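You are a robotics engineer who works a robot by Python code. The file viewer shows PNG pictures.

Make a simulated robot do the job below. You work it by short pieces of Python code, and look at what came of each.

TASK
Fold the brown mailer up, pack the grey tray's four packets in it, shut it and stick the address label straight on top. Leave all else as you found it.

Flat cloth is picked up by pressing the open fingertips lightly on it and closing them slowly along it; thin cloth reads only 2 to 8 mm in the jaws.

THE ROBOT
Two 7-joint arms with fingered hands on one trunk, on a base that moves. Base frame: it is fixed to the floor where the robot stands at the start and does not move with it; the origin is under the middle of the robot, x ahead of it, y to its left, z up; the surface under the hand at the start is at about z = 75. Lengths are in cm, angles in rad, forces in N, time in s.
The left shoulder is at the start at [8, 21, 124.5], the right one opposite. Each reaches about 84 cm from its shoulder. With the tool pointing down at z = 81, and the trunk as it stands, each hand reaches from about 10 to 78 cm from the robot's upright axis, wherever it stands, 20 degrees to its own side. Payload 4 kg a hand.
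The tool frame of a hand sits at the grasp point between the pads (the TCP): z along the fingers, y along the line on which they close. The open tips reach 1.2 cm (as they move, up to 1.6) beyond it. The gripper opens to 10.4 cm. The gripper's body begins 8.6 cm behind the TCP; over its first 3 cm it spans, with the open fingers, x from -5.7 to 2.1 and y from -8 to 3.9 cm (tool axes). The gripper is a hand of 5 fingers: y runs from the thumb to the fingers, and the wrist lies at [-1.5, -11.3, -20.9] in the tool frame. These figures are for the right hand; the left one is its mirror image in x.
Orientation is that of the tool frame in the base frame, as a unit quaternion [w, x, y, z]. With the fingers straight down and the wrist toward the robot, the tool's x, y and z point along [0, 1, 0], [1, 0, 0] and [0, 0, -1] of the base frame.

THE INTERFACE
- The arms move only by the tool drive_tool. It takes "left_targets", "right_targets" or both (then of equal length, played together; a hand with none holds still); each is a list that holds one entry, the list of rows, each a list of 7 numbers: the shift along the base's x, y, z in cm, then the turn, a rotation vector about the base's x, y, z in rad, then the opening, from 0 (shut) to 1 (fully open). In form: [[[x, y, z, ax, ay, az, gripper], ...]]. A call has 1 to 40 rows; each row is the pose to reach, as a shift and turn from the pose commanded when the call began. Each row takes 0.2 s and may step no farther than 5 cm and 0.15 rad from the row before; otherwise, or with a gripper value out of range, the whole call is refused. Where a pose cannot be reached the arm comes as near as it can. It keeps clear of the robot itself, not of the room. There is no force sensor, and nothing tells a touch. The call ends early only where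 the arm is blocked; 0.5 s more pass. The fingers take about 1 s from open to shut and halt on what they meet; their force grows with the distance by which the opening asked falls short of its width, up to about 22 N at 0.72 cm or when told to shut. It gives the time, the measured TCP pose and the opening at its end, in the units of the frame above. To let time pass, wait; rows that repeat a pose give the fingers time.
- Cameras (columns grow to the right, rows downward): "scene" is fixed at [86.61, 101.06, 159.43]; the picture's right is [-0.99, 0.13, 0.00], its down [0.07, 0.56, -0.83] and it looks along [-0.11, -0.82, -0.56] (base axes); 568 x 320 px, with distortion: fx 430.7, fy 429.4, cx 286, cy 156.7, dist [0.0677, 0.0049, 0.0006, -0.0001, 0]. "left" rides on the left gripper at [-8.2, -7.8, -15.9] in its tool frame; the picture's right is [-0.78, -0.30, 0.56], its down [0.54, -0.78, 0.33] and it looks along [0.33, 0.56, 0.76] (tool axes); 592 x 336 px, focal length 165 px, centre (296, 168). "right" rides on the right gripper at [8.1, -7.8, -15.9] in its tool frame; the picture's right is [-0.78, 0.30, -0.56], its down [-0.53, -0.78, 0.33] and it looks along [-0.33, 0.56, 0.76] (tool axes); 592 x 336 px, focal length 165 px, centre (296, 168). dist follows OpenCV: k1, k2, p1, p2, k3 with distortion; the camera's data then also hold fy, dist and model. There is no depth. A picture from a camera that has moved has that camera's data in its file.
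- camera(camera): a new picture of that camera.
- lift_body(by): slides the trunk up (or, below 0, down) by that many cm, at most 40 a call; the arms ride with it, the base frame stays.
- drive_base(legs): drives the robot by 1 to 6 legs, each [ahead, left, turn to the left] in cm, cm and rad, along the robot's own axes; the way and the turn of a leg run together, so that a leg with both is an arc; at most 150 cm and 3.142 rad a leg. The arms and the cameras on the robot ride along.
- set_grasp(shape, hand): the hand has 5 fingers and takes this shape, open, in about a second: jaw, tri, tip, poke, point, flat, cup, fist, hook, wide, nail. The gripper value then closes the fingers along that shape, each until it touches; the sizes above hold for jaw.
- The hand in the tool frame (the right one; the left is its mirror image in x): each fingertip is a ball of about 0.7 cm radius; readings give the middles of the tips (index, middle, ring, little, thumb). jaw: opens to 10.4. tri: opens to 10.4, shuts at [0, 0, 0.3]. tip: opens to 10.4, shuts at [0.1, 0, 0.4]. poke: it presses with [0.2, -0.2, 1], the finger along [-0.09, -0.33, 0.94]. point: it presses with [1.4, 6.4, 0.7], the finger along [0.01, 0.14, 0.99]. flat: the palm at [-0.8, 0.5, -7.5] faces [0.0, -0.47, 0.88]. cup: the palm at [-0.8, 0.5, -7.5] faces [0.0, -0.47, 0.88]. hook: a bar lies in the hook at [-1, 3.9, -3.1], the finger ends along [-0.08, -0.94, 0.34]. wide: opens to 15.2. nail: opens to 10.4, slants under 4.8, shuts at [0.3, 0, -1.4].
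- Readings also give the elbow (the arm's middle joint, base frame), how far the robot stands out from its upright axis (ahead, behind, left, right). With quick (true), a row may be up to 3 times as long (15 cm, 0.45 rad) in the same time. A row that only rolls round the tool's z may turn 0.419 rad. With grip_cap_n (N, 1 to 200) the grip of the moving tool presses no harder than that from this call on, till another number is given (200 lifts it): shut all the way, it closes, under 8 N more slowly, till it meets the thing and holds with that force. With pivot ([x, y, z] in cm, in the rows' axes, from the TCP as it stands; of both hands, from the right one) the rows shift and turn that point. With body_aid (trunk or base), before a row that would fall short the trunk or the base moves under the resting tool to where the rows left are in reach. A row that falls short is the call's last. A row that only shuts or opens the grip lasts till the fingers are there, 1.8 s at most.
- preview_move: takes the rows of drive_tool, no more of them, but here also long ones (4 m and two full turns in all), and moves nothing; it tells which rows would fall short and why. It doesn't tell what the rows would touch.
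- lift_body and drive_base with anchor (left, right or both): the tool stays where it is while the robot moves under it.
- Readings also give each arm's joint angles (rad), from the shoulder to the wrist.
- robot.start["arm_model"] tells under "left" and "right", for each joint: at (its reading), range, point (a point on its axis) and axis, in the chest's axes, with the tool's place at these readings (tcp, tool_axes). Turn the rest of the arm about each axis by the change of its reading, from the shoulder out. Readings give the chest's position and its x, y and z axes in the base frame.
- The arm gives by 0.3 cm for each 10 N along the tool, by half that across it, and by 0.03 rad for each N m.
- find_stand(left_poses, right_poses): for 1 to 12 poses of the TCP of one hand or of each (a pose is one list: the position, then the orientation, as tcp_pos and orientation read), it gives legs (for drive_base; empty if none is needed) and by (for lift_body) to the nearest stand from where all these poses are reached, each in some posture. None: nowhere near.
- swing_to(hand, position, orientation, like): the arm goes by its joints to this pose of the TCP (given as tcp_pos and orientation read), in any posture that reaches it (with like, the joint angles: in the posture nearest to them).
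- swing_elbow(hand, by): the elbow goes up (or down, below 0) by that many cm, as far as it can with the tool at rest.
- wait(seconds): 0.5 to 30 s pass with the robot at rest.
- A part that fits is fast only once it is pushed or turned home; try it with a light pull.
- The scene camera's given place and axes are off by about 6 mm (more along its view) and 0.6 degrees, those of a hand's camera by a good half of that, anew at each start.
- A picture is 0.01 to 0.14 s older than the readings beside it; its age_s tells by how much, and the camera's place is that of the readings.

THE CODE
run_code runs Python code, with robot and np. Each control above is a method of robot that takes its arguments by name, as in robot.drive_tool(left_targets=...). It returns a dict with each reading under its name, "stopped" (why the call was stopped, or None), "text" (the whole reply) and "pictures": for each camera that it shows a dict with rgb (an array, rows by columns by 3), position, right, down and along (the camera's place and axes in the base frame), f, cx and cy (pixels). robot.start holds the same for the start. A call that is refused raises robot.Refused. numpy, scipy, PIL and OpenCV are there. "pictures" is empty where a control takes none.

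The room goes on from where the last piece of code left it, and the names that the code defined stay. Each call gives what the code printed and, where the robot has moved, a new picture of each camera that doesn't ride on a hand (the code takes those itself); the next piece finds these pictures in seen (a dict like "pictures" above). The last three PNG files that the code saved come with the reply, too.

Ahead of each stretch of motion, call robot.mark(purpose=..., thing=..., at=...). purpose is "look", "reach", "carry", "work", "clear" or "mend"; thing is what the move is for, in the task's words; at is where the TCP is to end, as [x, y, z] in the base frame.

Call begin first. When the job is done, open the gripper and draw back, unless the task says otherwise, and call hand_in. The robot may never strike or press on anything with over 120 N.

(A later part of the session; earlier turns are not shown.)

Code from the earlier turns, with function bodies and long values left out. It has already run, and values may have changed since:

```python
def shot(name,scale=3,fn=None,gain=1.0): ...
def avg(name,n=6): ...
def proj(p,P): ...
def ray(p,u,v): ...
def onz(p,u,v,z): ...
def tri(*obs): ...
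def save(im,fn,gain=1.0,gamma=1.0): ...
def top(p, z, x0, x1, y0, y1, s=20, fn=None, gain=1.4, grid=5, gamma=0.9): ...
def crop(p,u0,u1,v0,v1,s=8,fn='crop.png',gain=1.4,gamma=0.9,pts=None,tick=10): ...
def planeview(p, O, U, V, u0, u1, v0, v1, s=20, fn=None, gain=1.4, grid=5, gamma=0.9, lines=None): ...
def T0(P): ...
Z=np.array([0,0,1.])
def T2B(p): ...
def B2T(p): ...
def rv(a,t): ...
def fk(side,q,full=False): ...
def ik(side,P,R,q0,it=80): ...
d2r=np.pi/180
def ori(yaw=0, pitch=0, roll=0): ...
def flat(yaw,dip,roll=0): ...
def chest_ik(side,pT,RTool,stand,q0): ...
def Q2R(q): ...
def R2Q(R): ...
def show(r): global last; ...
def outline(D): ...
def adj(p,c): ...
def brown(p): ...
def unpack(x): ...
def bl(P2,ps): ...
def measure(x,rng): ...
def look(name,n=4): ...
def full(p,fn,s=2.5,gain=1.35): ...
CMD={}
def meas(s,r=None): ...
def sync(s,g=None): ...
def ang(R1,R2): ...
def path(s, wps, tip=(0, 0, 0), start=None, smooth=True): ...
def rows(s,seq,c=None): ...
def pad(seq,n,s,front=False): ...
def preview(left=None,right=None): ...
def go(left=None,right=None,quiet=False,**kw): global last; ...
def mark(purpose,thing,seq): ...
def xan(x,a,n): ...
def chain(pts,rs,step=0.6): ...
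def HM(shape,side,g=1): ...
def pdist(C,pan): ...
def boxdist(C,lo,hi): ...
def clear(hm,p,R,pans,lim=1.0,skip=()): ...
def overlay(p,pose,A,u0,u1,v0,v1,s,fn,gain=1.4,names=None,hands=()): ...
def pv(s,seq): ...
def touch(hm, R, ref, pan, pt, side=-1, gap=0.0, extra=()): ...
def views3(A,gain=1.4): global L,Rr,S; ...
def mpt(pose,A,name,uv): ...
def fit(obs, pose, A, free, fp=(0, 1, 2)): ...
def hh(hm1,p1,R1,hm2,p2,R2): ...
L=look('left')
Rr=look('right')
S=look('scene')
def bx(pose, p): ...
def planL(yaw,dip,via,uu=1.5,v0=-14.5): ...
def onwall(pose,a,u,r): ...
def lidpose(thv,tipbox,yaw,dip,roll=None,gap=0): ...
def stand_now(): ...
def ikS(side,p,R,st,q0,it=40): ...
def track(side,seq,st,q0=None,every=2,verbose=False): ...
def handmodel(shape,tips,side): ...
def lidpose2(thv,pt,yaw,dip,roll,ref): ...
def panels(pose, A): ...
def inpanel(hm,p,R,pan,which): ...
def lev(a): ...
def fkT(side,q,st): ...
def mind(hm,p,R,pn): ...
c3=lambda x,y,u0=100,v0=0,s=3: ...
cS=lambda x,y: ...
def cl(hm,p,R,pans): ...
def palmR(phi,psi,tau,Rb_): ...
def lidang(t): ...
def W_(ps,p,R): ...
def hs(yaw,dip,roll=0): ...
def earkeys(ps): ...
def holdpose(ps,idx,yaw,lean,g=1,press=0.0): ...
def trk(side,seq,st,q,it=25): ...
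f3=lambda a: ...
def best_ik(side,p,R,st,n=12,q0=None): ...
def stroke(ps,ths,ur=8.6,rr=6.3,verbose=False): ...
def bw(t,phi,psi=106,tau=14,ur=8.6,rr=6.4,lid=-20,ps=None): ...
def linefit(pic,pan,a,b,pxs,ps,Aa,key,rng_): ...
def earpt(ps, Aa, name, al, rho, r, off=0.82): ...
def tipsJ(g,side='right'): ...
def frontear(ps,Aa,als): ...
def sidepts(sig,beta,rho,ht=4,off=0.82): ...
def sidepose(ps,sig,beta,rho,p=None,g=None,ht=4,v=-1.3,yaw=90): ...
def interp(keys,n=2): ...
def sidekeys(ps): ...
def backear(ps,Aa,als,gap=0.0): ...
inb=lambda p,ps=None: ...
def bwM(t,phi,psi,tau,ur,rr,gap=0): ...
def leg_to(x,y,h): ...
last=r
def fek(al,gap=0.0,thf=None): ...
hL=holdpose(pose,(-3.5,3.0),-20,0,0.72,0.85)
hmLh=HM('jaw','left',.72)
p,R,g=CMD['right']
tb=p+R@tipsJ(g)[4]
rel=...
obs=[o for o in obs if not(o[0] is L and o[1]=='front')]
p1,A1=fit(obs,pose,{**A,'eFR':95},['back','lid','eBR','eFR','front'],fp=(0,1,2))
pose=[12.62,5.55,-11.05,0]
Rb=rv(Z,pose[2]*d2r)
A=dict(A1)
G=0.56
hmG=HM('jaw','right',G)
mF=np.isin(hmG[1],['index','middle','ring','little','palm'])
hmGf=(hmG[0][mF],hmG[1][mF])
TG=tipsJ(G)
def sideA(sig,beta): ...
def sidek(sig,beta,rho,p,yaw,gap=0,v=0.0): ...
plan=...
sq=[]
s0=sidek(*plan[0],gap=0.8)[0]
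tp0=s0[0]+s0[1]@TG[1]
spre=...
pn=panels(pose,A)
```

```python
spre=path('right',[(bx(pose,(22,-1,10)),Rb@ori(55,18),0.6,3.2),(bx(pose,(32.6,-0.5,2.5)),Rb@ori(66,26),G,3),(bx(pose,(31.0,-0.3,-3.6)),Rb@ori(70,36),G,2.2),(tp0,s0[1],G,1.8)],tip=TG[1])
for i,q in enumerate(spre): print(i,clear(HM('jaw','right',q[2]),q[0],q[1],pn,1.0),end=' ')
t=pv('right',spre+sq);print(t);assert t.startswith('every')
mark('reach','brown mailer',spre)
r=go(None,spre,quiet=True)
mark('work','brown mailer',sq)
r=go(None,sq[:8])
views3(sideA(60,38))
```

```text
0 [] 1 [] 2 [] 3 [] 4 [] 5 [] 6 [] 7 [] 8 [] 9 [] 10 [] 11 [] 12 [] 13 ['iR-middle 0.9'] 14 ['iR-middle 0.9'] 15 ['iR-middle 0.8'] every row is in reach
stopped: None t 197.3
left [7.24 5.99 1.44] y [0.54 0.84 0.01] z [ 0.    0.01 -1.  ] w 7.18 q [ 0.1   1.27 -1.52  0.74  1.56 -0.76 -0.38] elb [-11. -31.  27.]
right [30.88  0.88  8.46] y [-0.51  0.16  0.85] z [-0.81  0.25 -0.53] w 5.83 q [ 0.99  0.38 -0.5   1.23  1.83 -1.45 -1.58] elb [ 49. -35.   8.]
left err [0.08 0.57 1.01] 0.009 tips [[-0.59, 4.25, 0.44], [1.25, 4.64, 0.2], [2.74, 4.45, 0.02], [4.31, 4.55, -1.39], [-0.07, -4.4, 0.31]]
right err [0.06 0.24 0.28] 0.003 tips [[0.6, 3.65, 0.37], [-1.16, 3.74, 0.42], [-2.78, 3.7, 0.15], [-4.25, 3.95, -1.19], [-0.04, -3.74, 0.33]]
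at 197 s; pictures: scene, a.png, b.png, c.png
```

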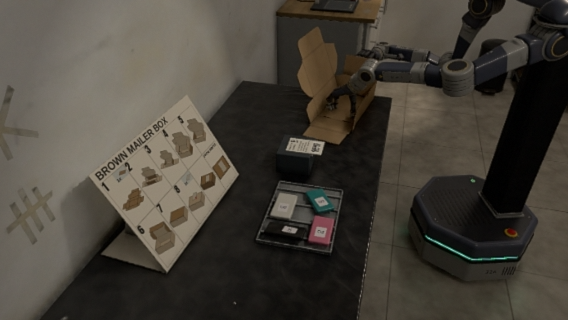

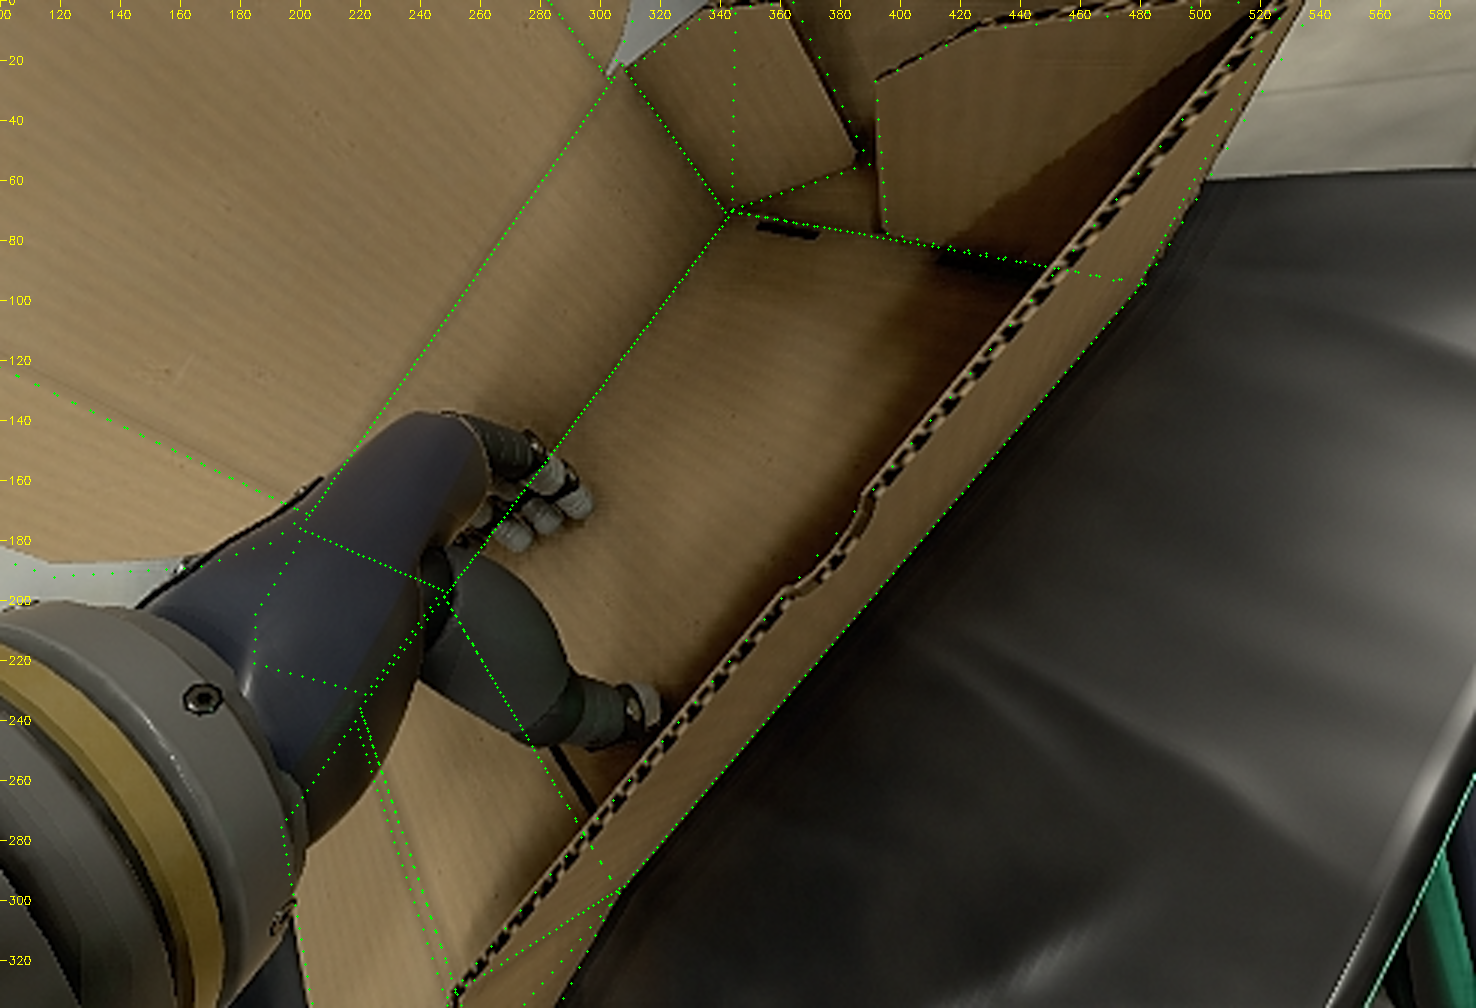

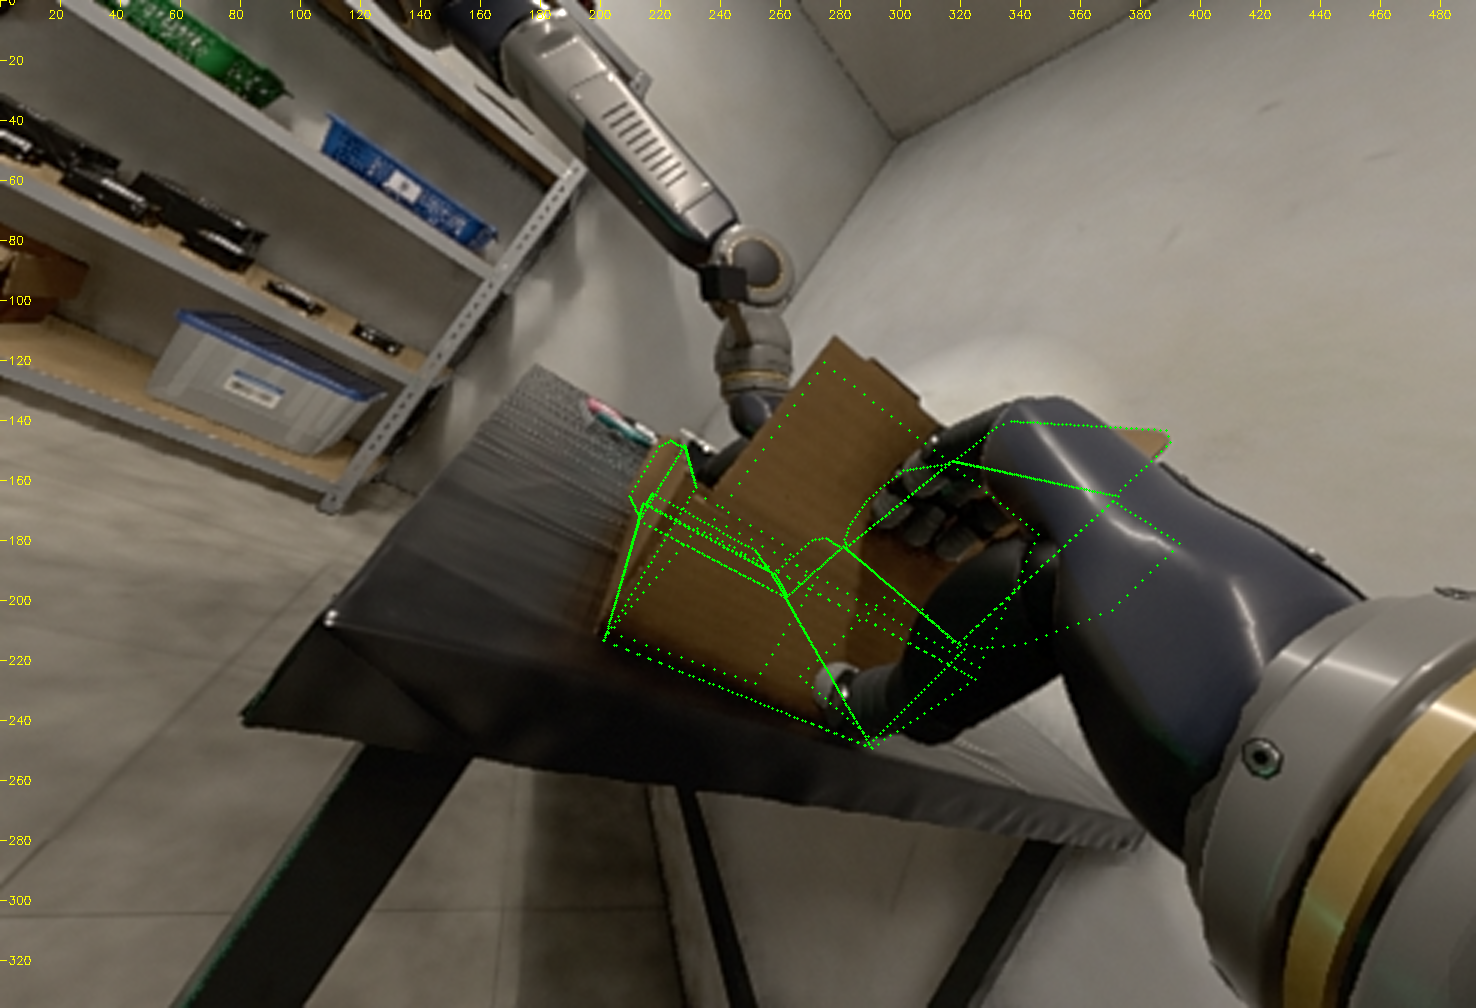

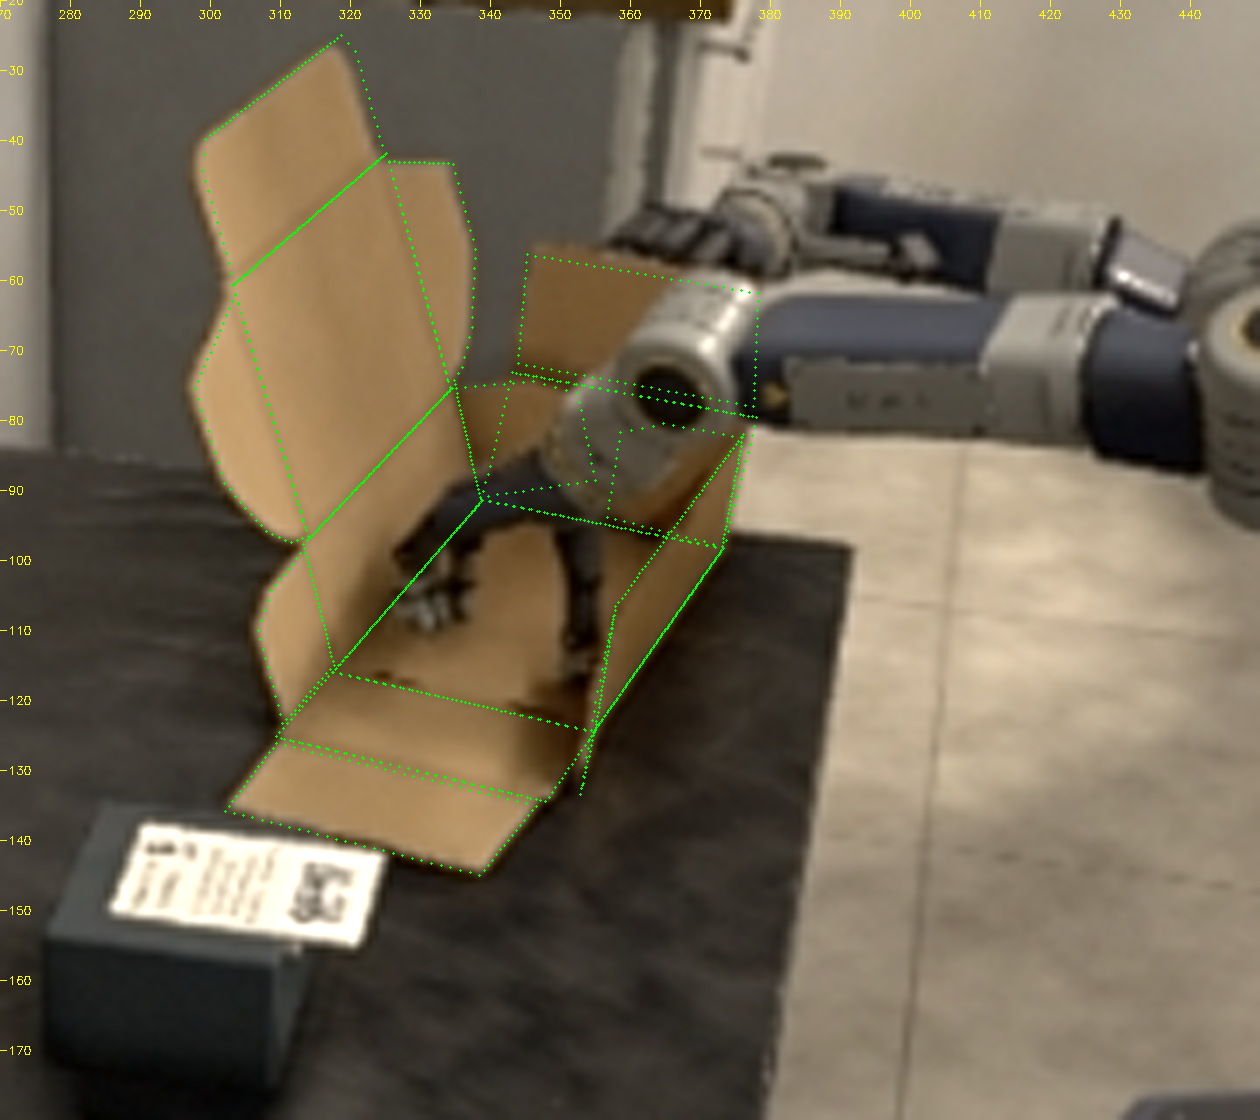

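```python
r=go(None,sq[8:15],grip_cap_n=10)
views3(sideA(90,92))
```

```text
stopped: None t 199.2
left [7.24 5.97 1.44] y [0.54 0.84 0.01] z [-0.    0.01 -1.  ] w 7.17 q [ 0.1   1.27 -1.52  0.74  1.56 -0.76 -0.38] elb [-11. -31.  27.]
right [22.81  2.59  7.54] y [-0.72  0.14  0.68] z [-0.67  0.13 -0.73] w 5.93 q [ 0.81  0.55 -0.65  1.24  1.66 -1.26 -1.39] elb [ 50. -29.  10.]
left err [0.08 0.54 1.01] 0.01 tips [[-0.59, 4.25, 0.44], [1.25, 4.64, 0.2], [2.74, 4.45, 0.02], [4.31, 4.55, -1.39], [-0.07, -4.4, 0.31]]
right err [0.31 0.09 0.56] 0.013 tips [[0.6, 3.65, 0.37], [-1.1, 3.9, 0.4], [-2.78, 3.7, 0.15], [-4.25, 3.95, -1.19], [-0.04, -3.74, 0.33]]
at 199 s; pictures: scene, a.png, b.png, c.png
```

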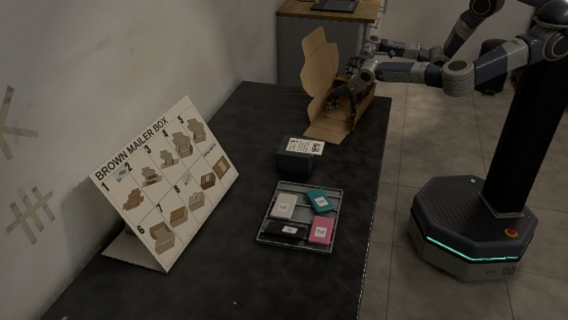

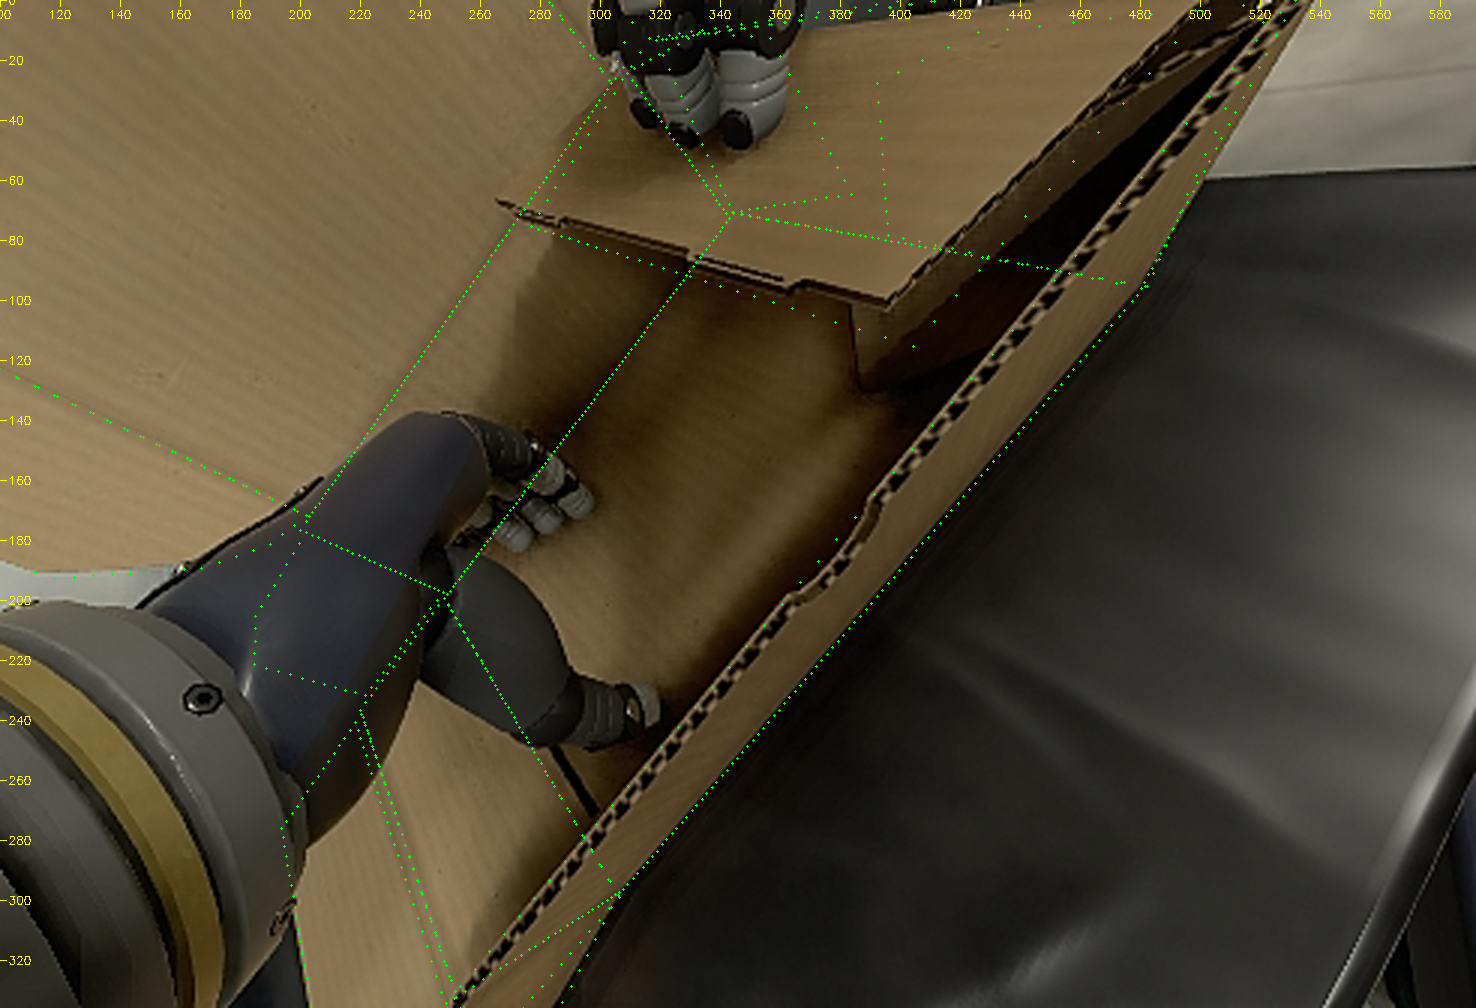

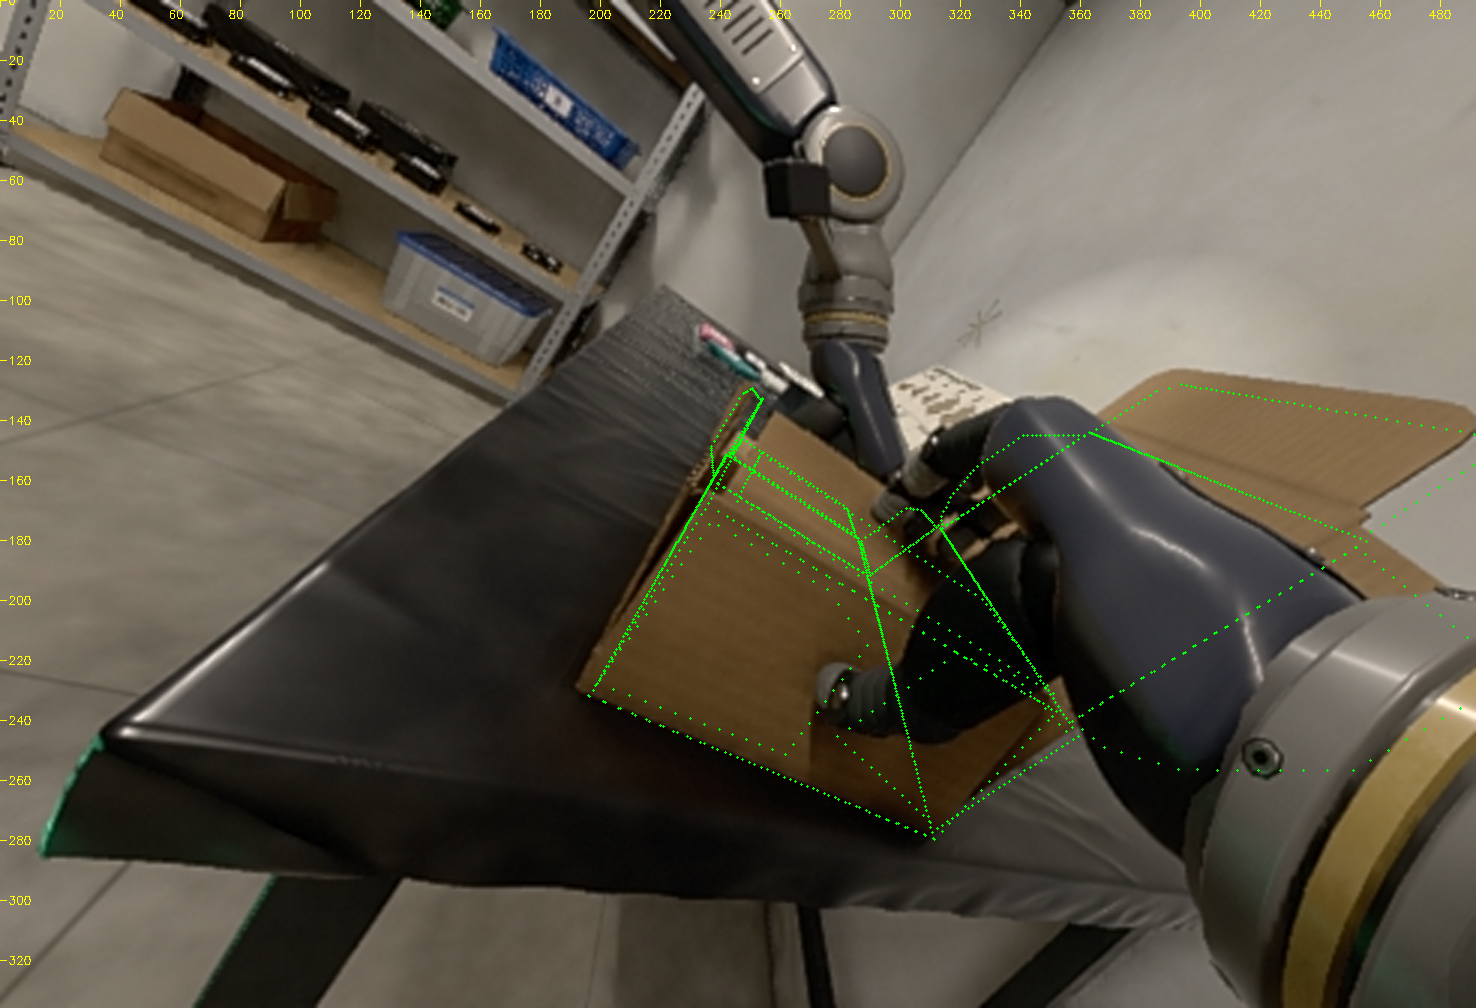

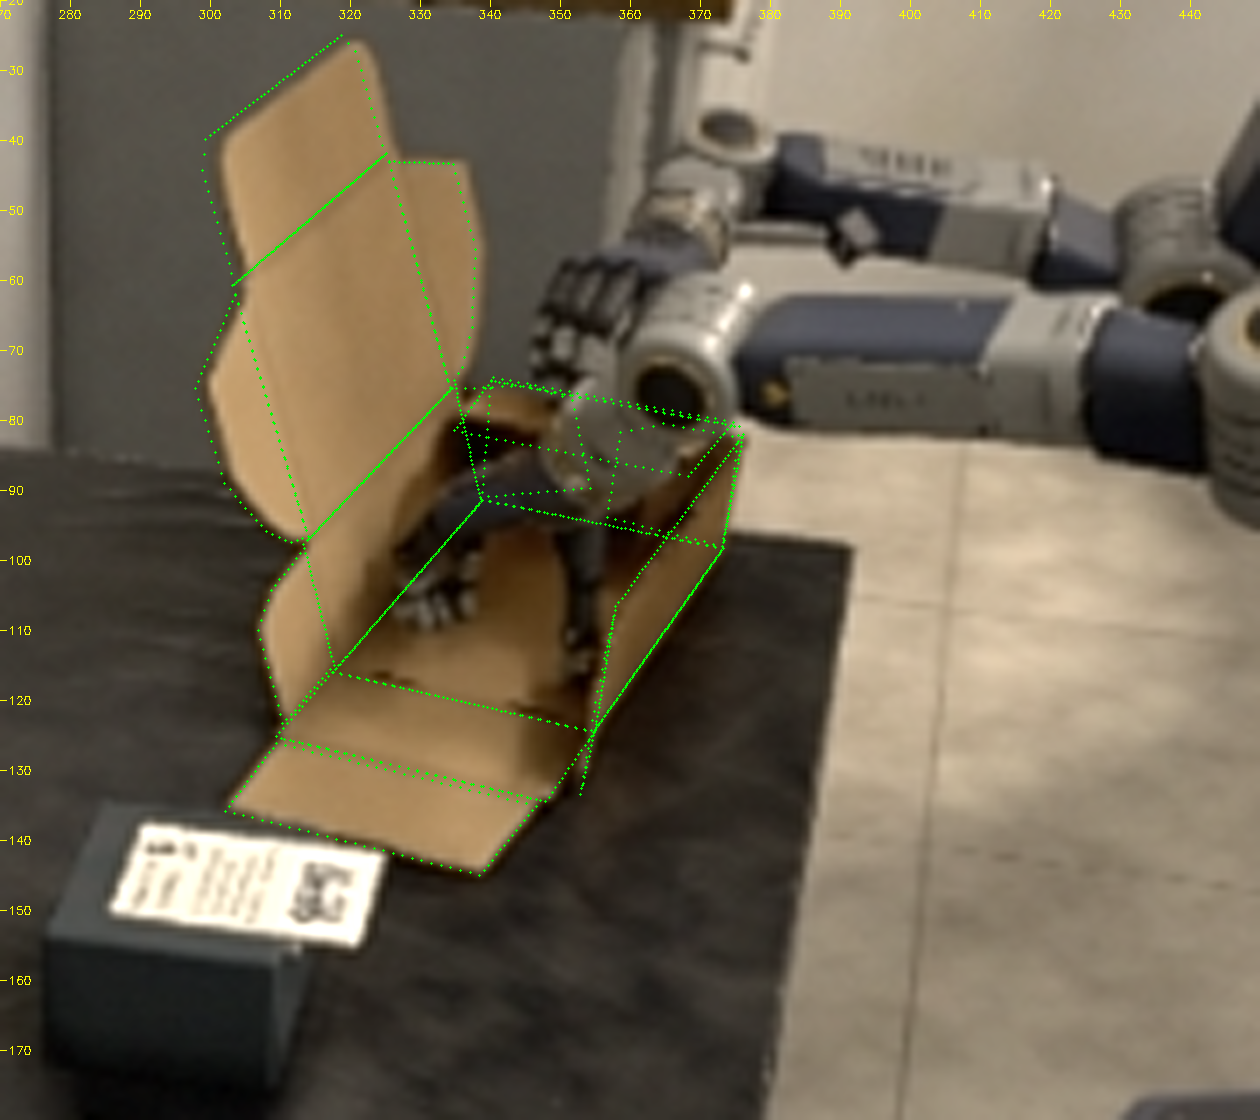

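```python
obs=[(L,'iR',(28.28,7.1),c3(497,201)),(L,'iR',(28.28,-7.1),c3(888,304)),(L,'eFR',(19.1,-8.3),c3(860,388)),(Rr,'iR',(28.28,-7.1),c3(773,412,0)),(Rr,'sR',(20.1,-7.75),c3(697,483,0)),(Rr,'sR',(20.1,7.75),c3(1058,695,0)),(S,'dL',(-18,27.2),cS(209,383)),(S,'lid',(-11.05,30.3),cS(245,288))]
p1,A1=fit(obs,pose,{**sideA(95,85),'eFR':125},['sR','iR','eFR','back'],fp=())
print(linefit(L,'front',(-11.8,-15.43),(11.8,-15.43),[c3(1100,232),c3(650,757),c3(500,948)],p1,A1,'front',np.arange(75,100,.5)))
overlay(L,p1,A1,250,560,0,170,5,'a.png',2.2);overlay(Rr,p1,A1,170,380,110,300,6,'b.png',2.2)
crop(L,400,560,0,110,s=9,fn='c.png',gain=3)
```

```text
pose [ 12.62   5.55 -11.05   0.  ] {'sR': np.float64(94.0), 'iR': np.float64(32.3), 'eFR': np.float64(142.5), 'back': np.float64(75.4)} res [-1.9 -0.4 -0.2  0.5 -1.7  0.7  3.2  3.4  8.1  7.6 -2.6  2.5 -0.3  0.6
  0.2 -0.6]
(np.float64(1.21387376551903), np.float64(86.5))
at 199 s; pictures: a.png, b.png, c.png
```

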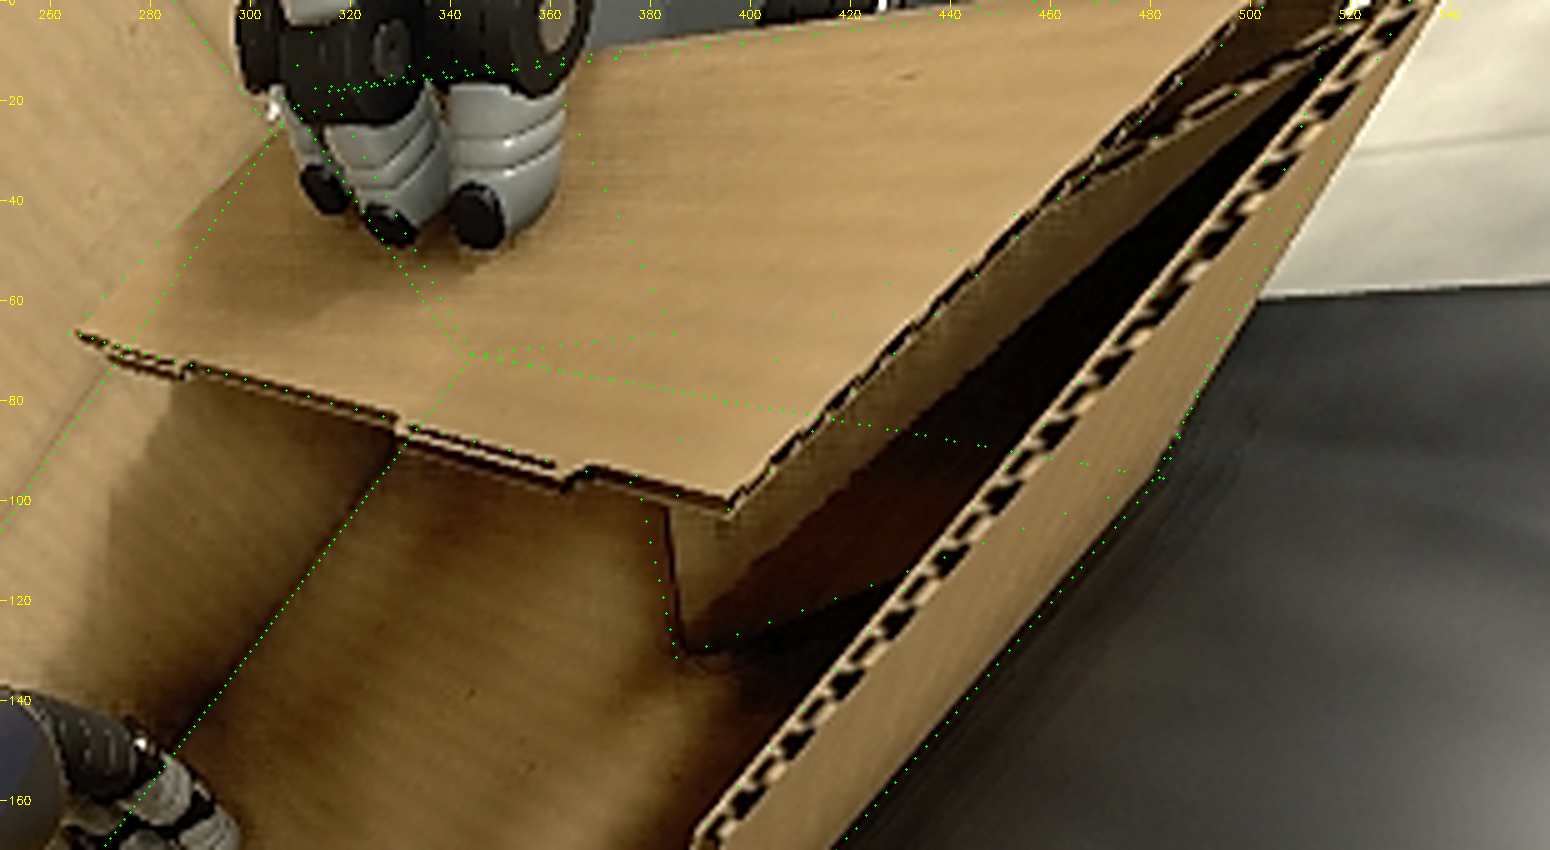

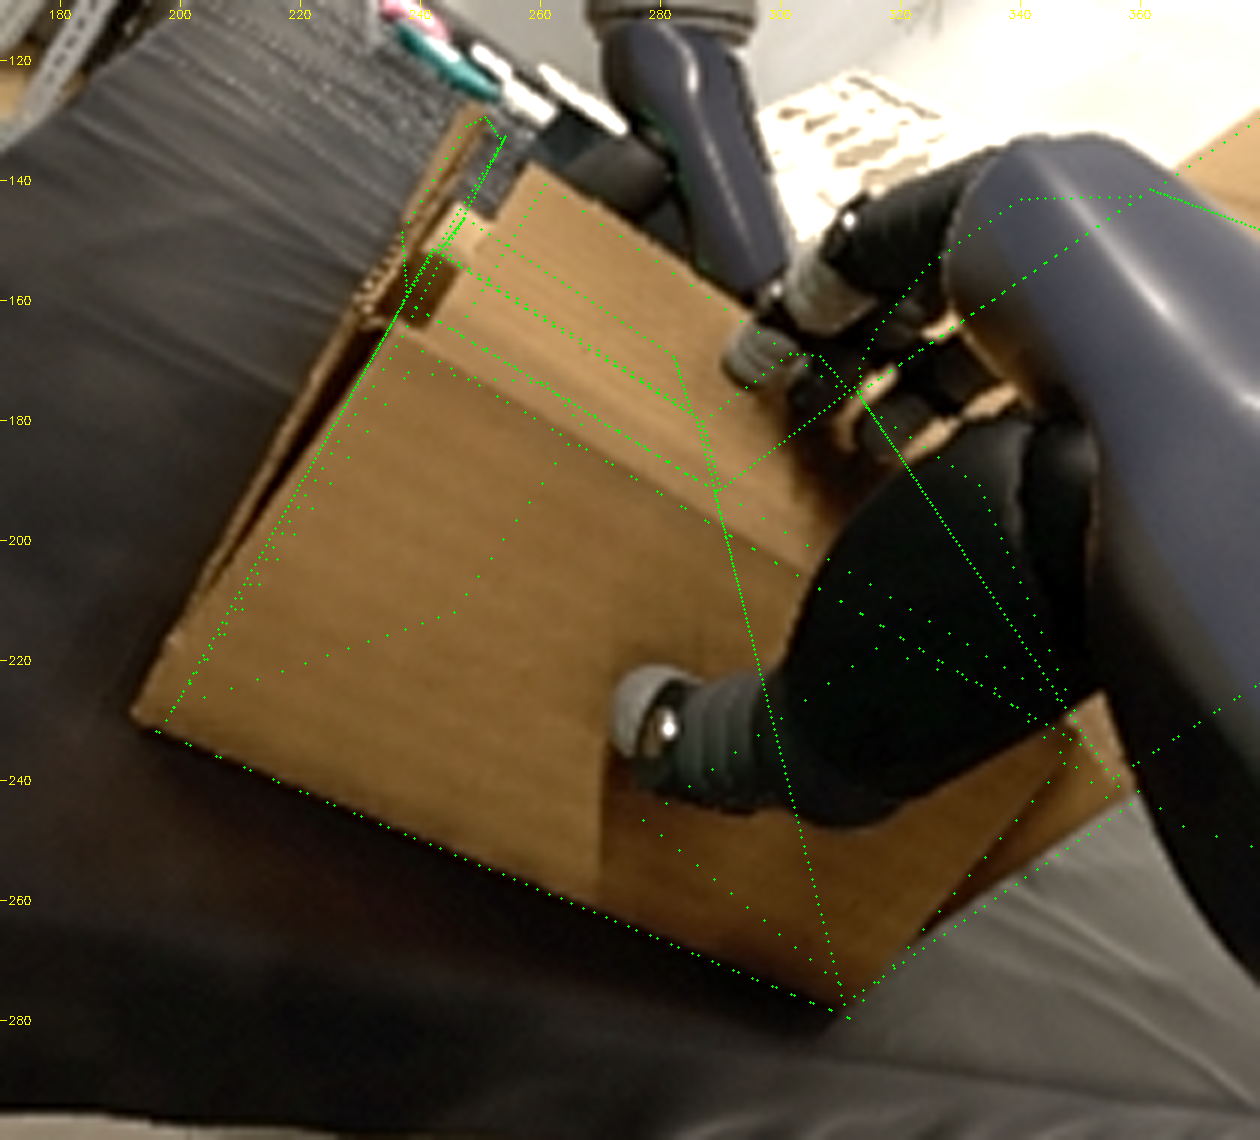

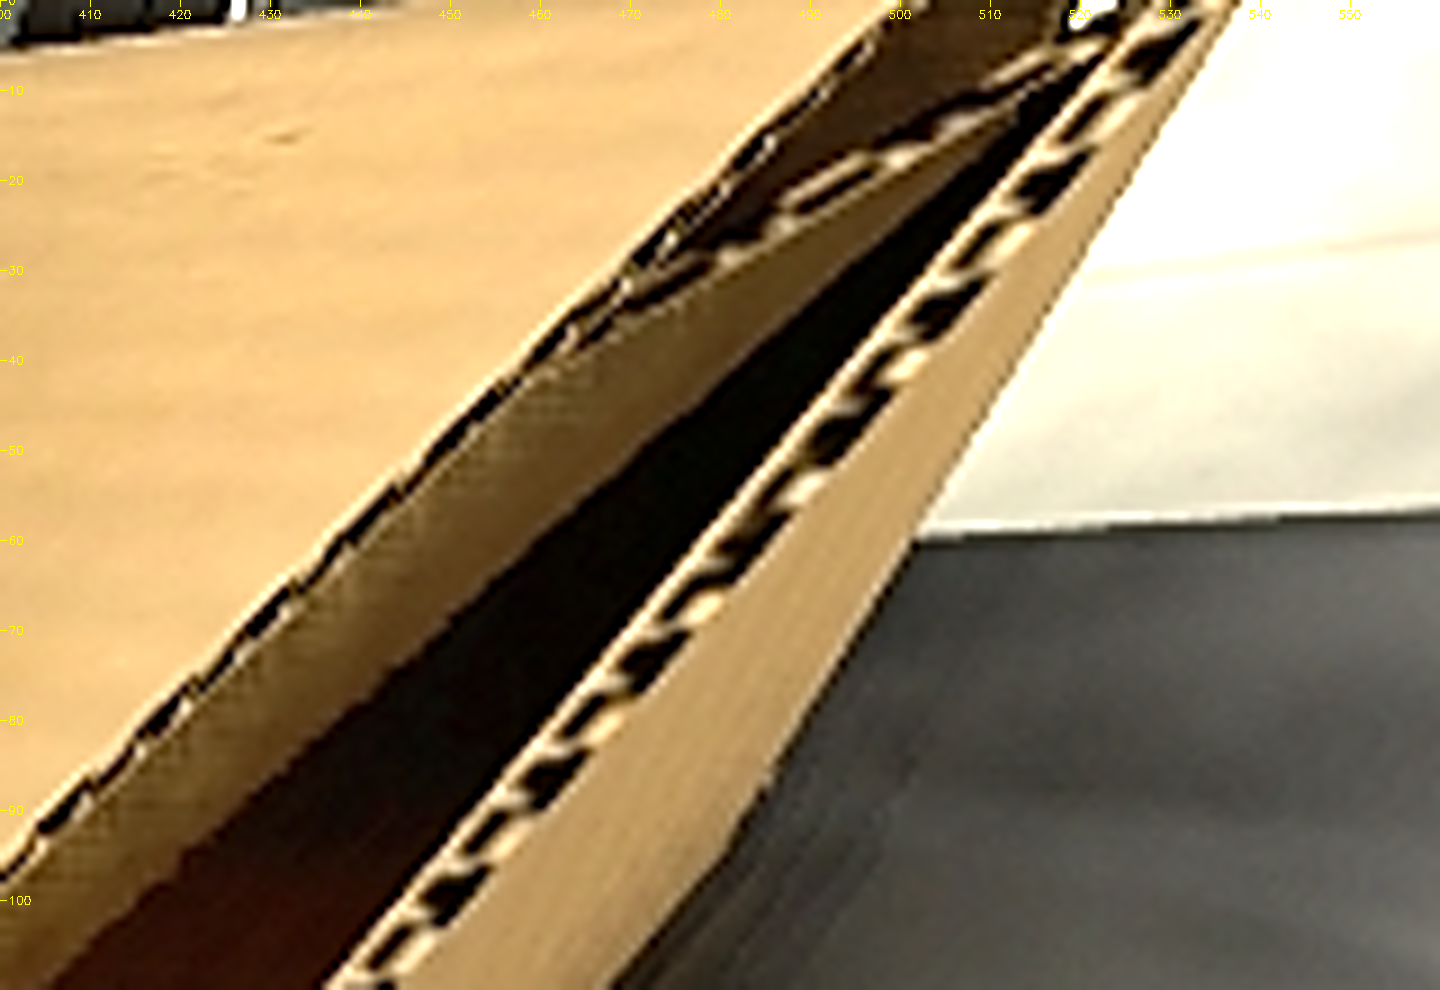

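```python
pR,RR_=meas('right');print([inb(pR+RR_@np.array(t)).round(2) for t in last['right_fingertips']])
p,R,g=CMD['right']
e1=path('right',[(p+Rb@[1.35,0,0.15],R,G,0.5)])
r=go(None,e1)
views3({**sideA(88,85),'back':75})
pR,RR_=meas('right');print([inb(pR+RR_@np.array(t)).round(2) for t in last['right_fingertips']])
```

```text
[array([ 7.64, -1.56,  9.74]), array([7.44, 0.14, 9.89]), array([7.75, 1.82, 9.95]), array([ 8.48,  3.29, 11.11]), array([13.09, -0.91,  4.76])]
stopped: None t 200.3
left [7.23 5.96 1.44] y [0.54 0.84 0.01] z [ 0.    0.01 -1.  ] w 7.17 q [ 0.1   1.27 -1.53  0.74  1.56 -0.76 -0.38] elb [-11. -31.  27.]
right [23.66  2.44  7.68] y [-0.72  0.14  0.68] z [-0.66  0.13 -0.74] w 6.0 q [ 0.84  0.54 -0.64  1.25  1.66 -1.29 -1.39] elb [ 50. -30.  10.]
left err [0.07 0.54 1.01] 0.009 tips [[-0.58, 4.36, 0.42], [1.08, 4.66, 0.29], [2.74, 4.45, 0.02], [4.31, 4.55, -1.39], [-0.07, -4.4, 0.31]]
right err [-0.16  0.2   0.55] 0.01 tips [[0.49, 3.72, 0.45], [-1.13, 3.94, 0.49], [-2.78, 3.7, 0.15], [-4.25, 3.95, -1.19], [-0.04, -3.74, 0.33]]
[array([ 8.39, -1.43,  9.86]), array([8.2 , 0.19, 9.99]), array([ 8.6 ,  1.84, 10.08]), array([ 9.32,  3.31, 11.24]), array([13.96, -0.88,  4.91])]
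at 200 s; pictures: scene, a.png, b.png, c.png
```

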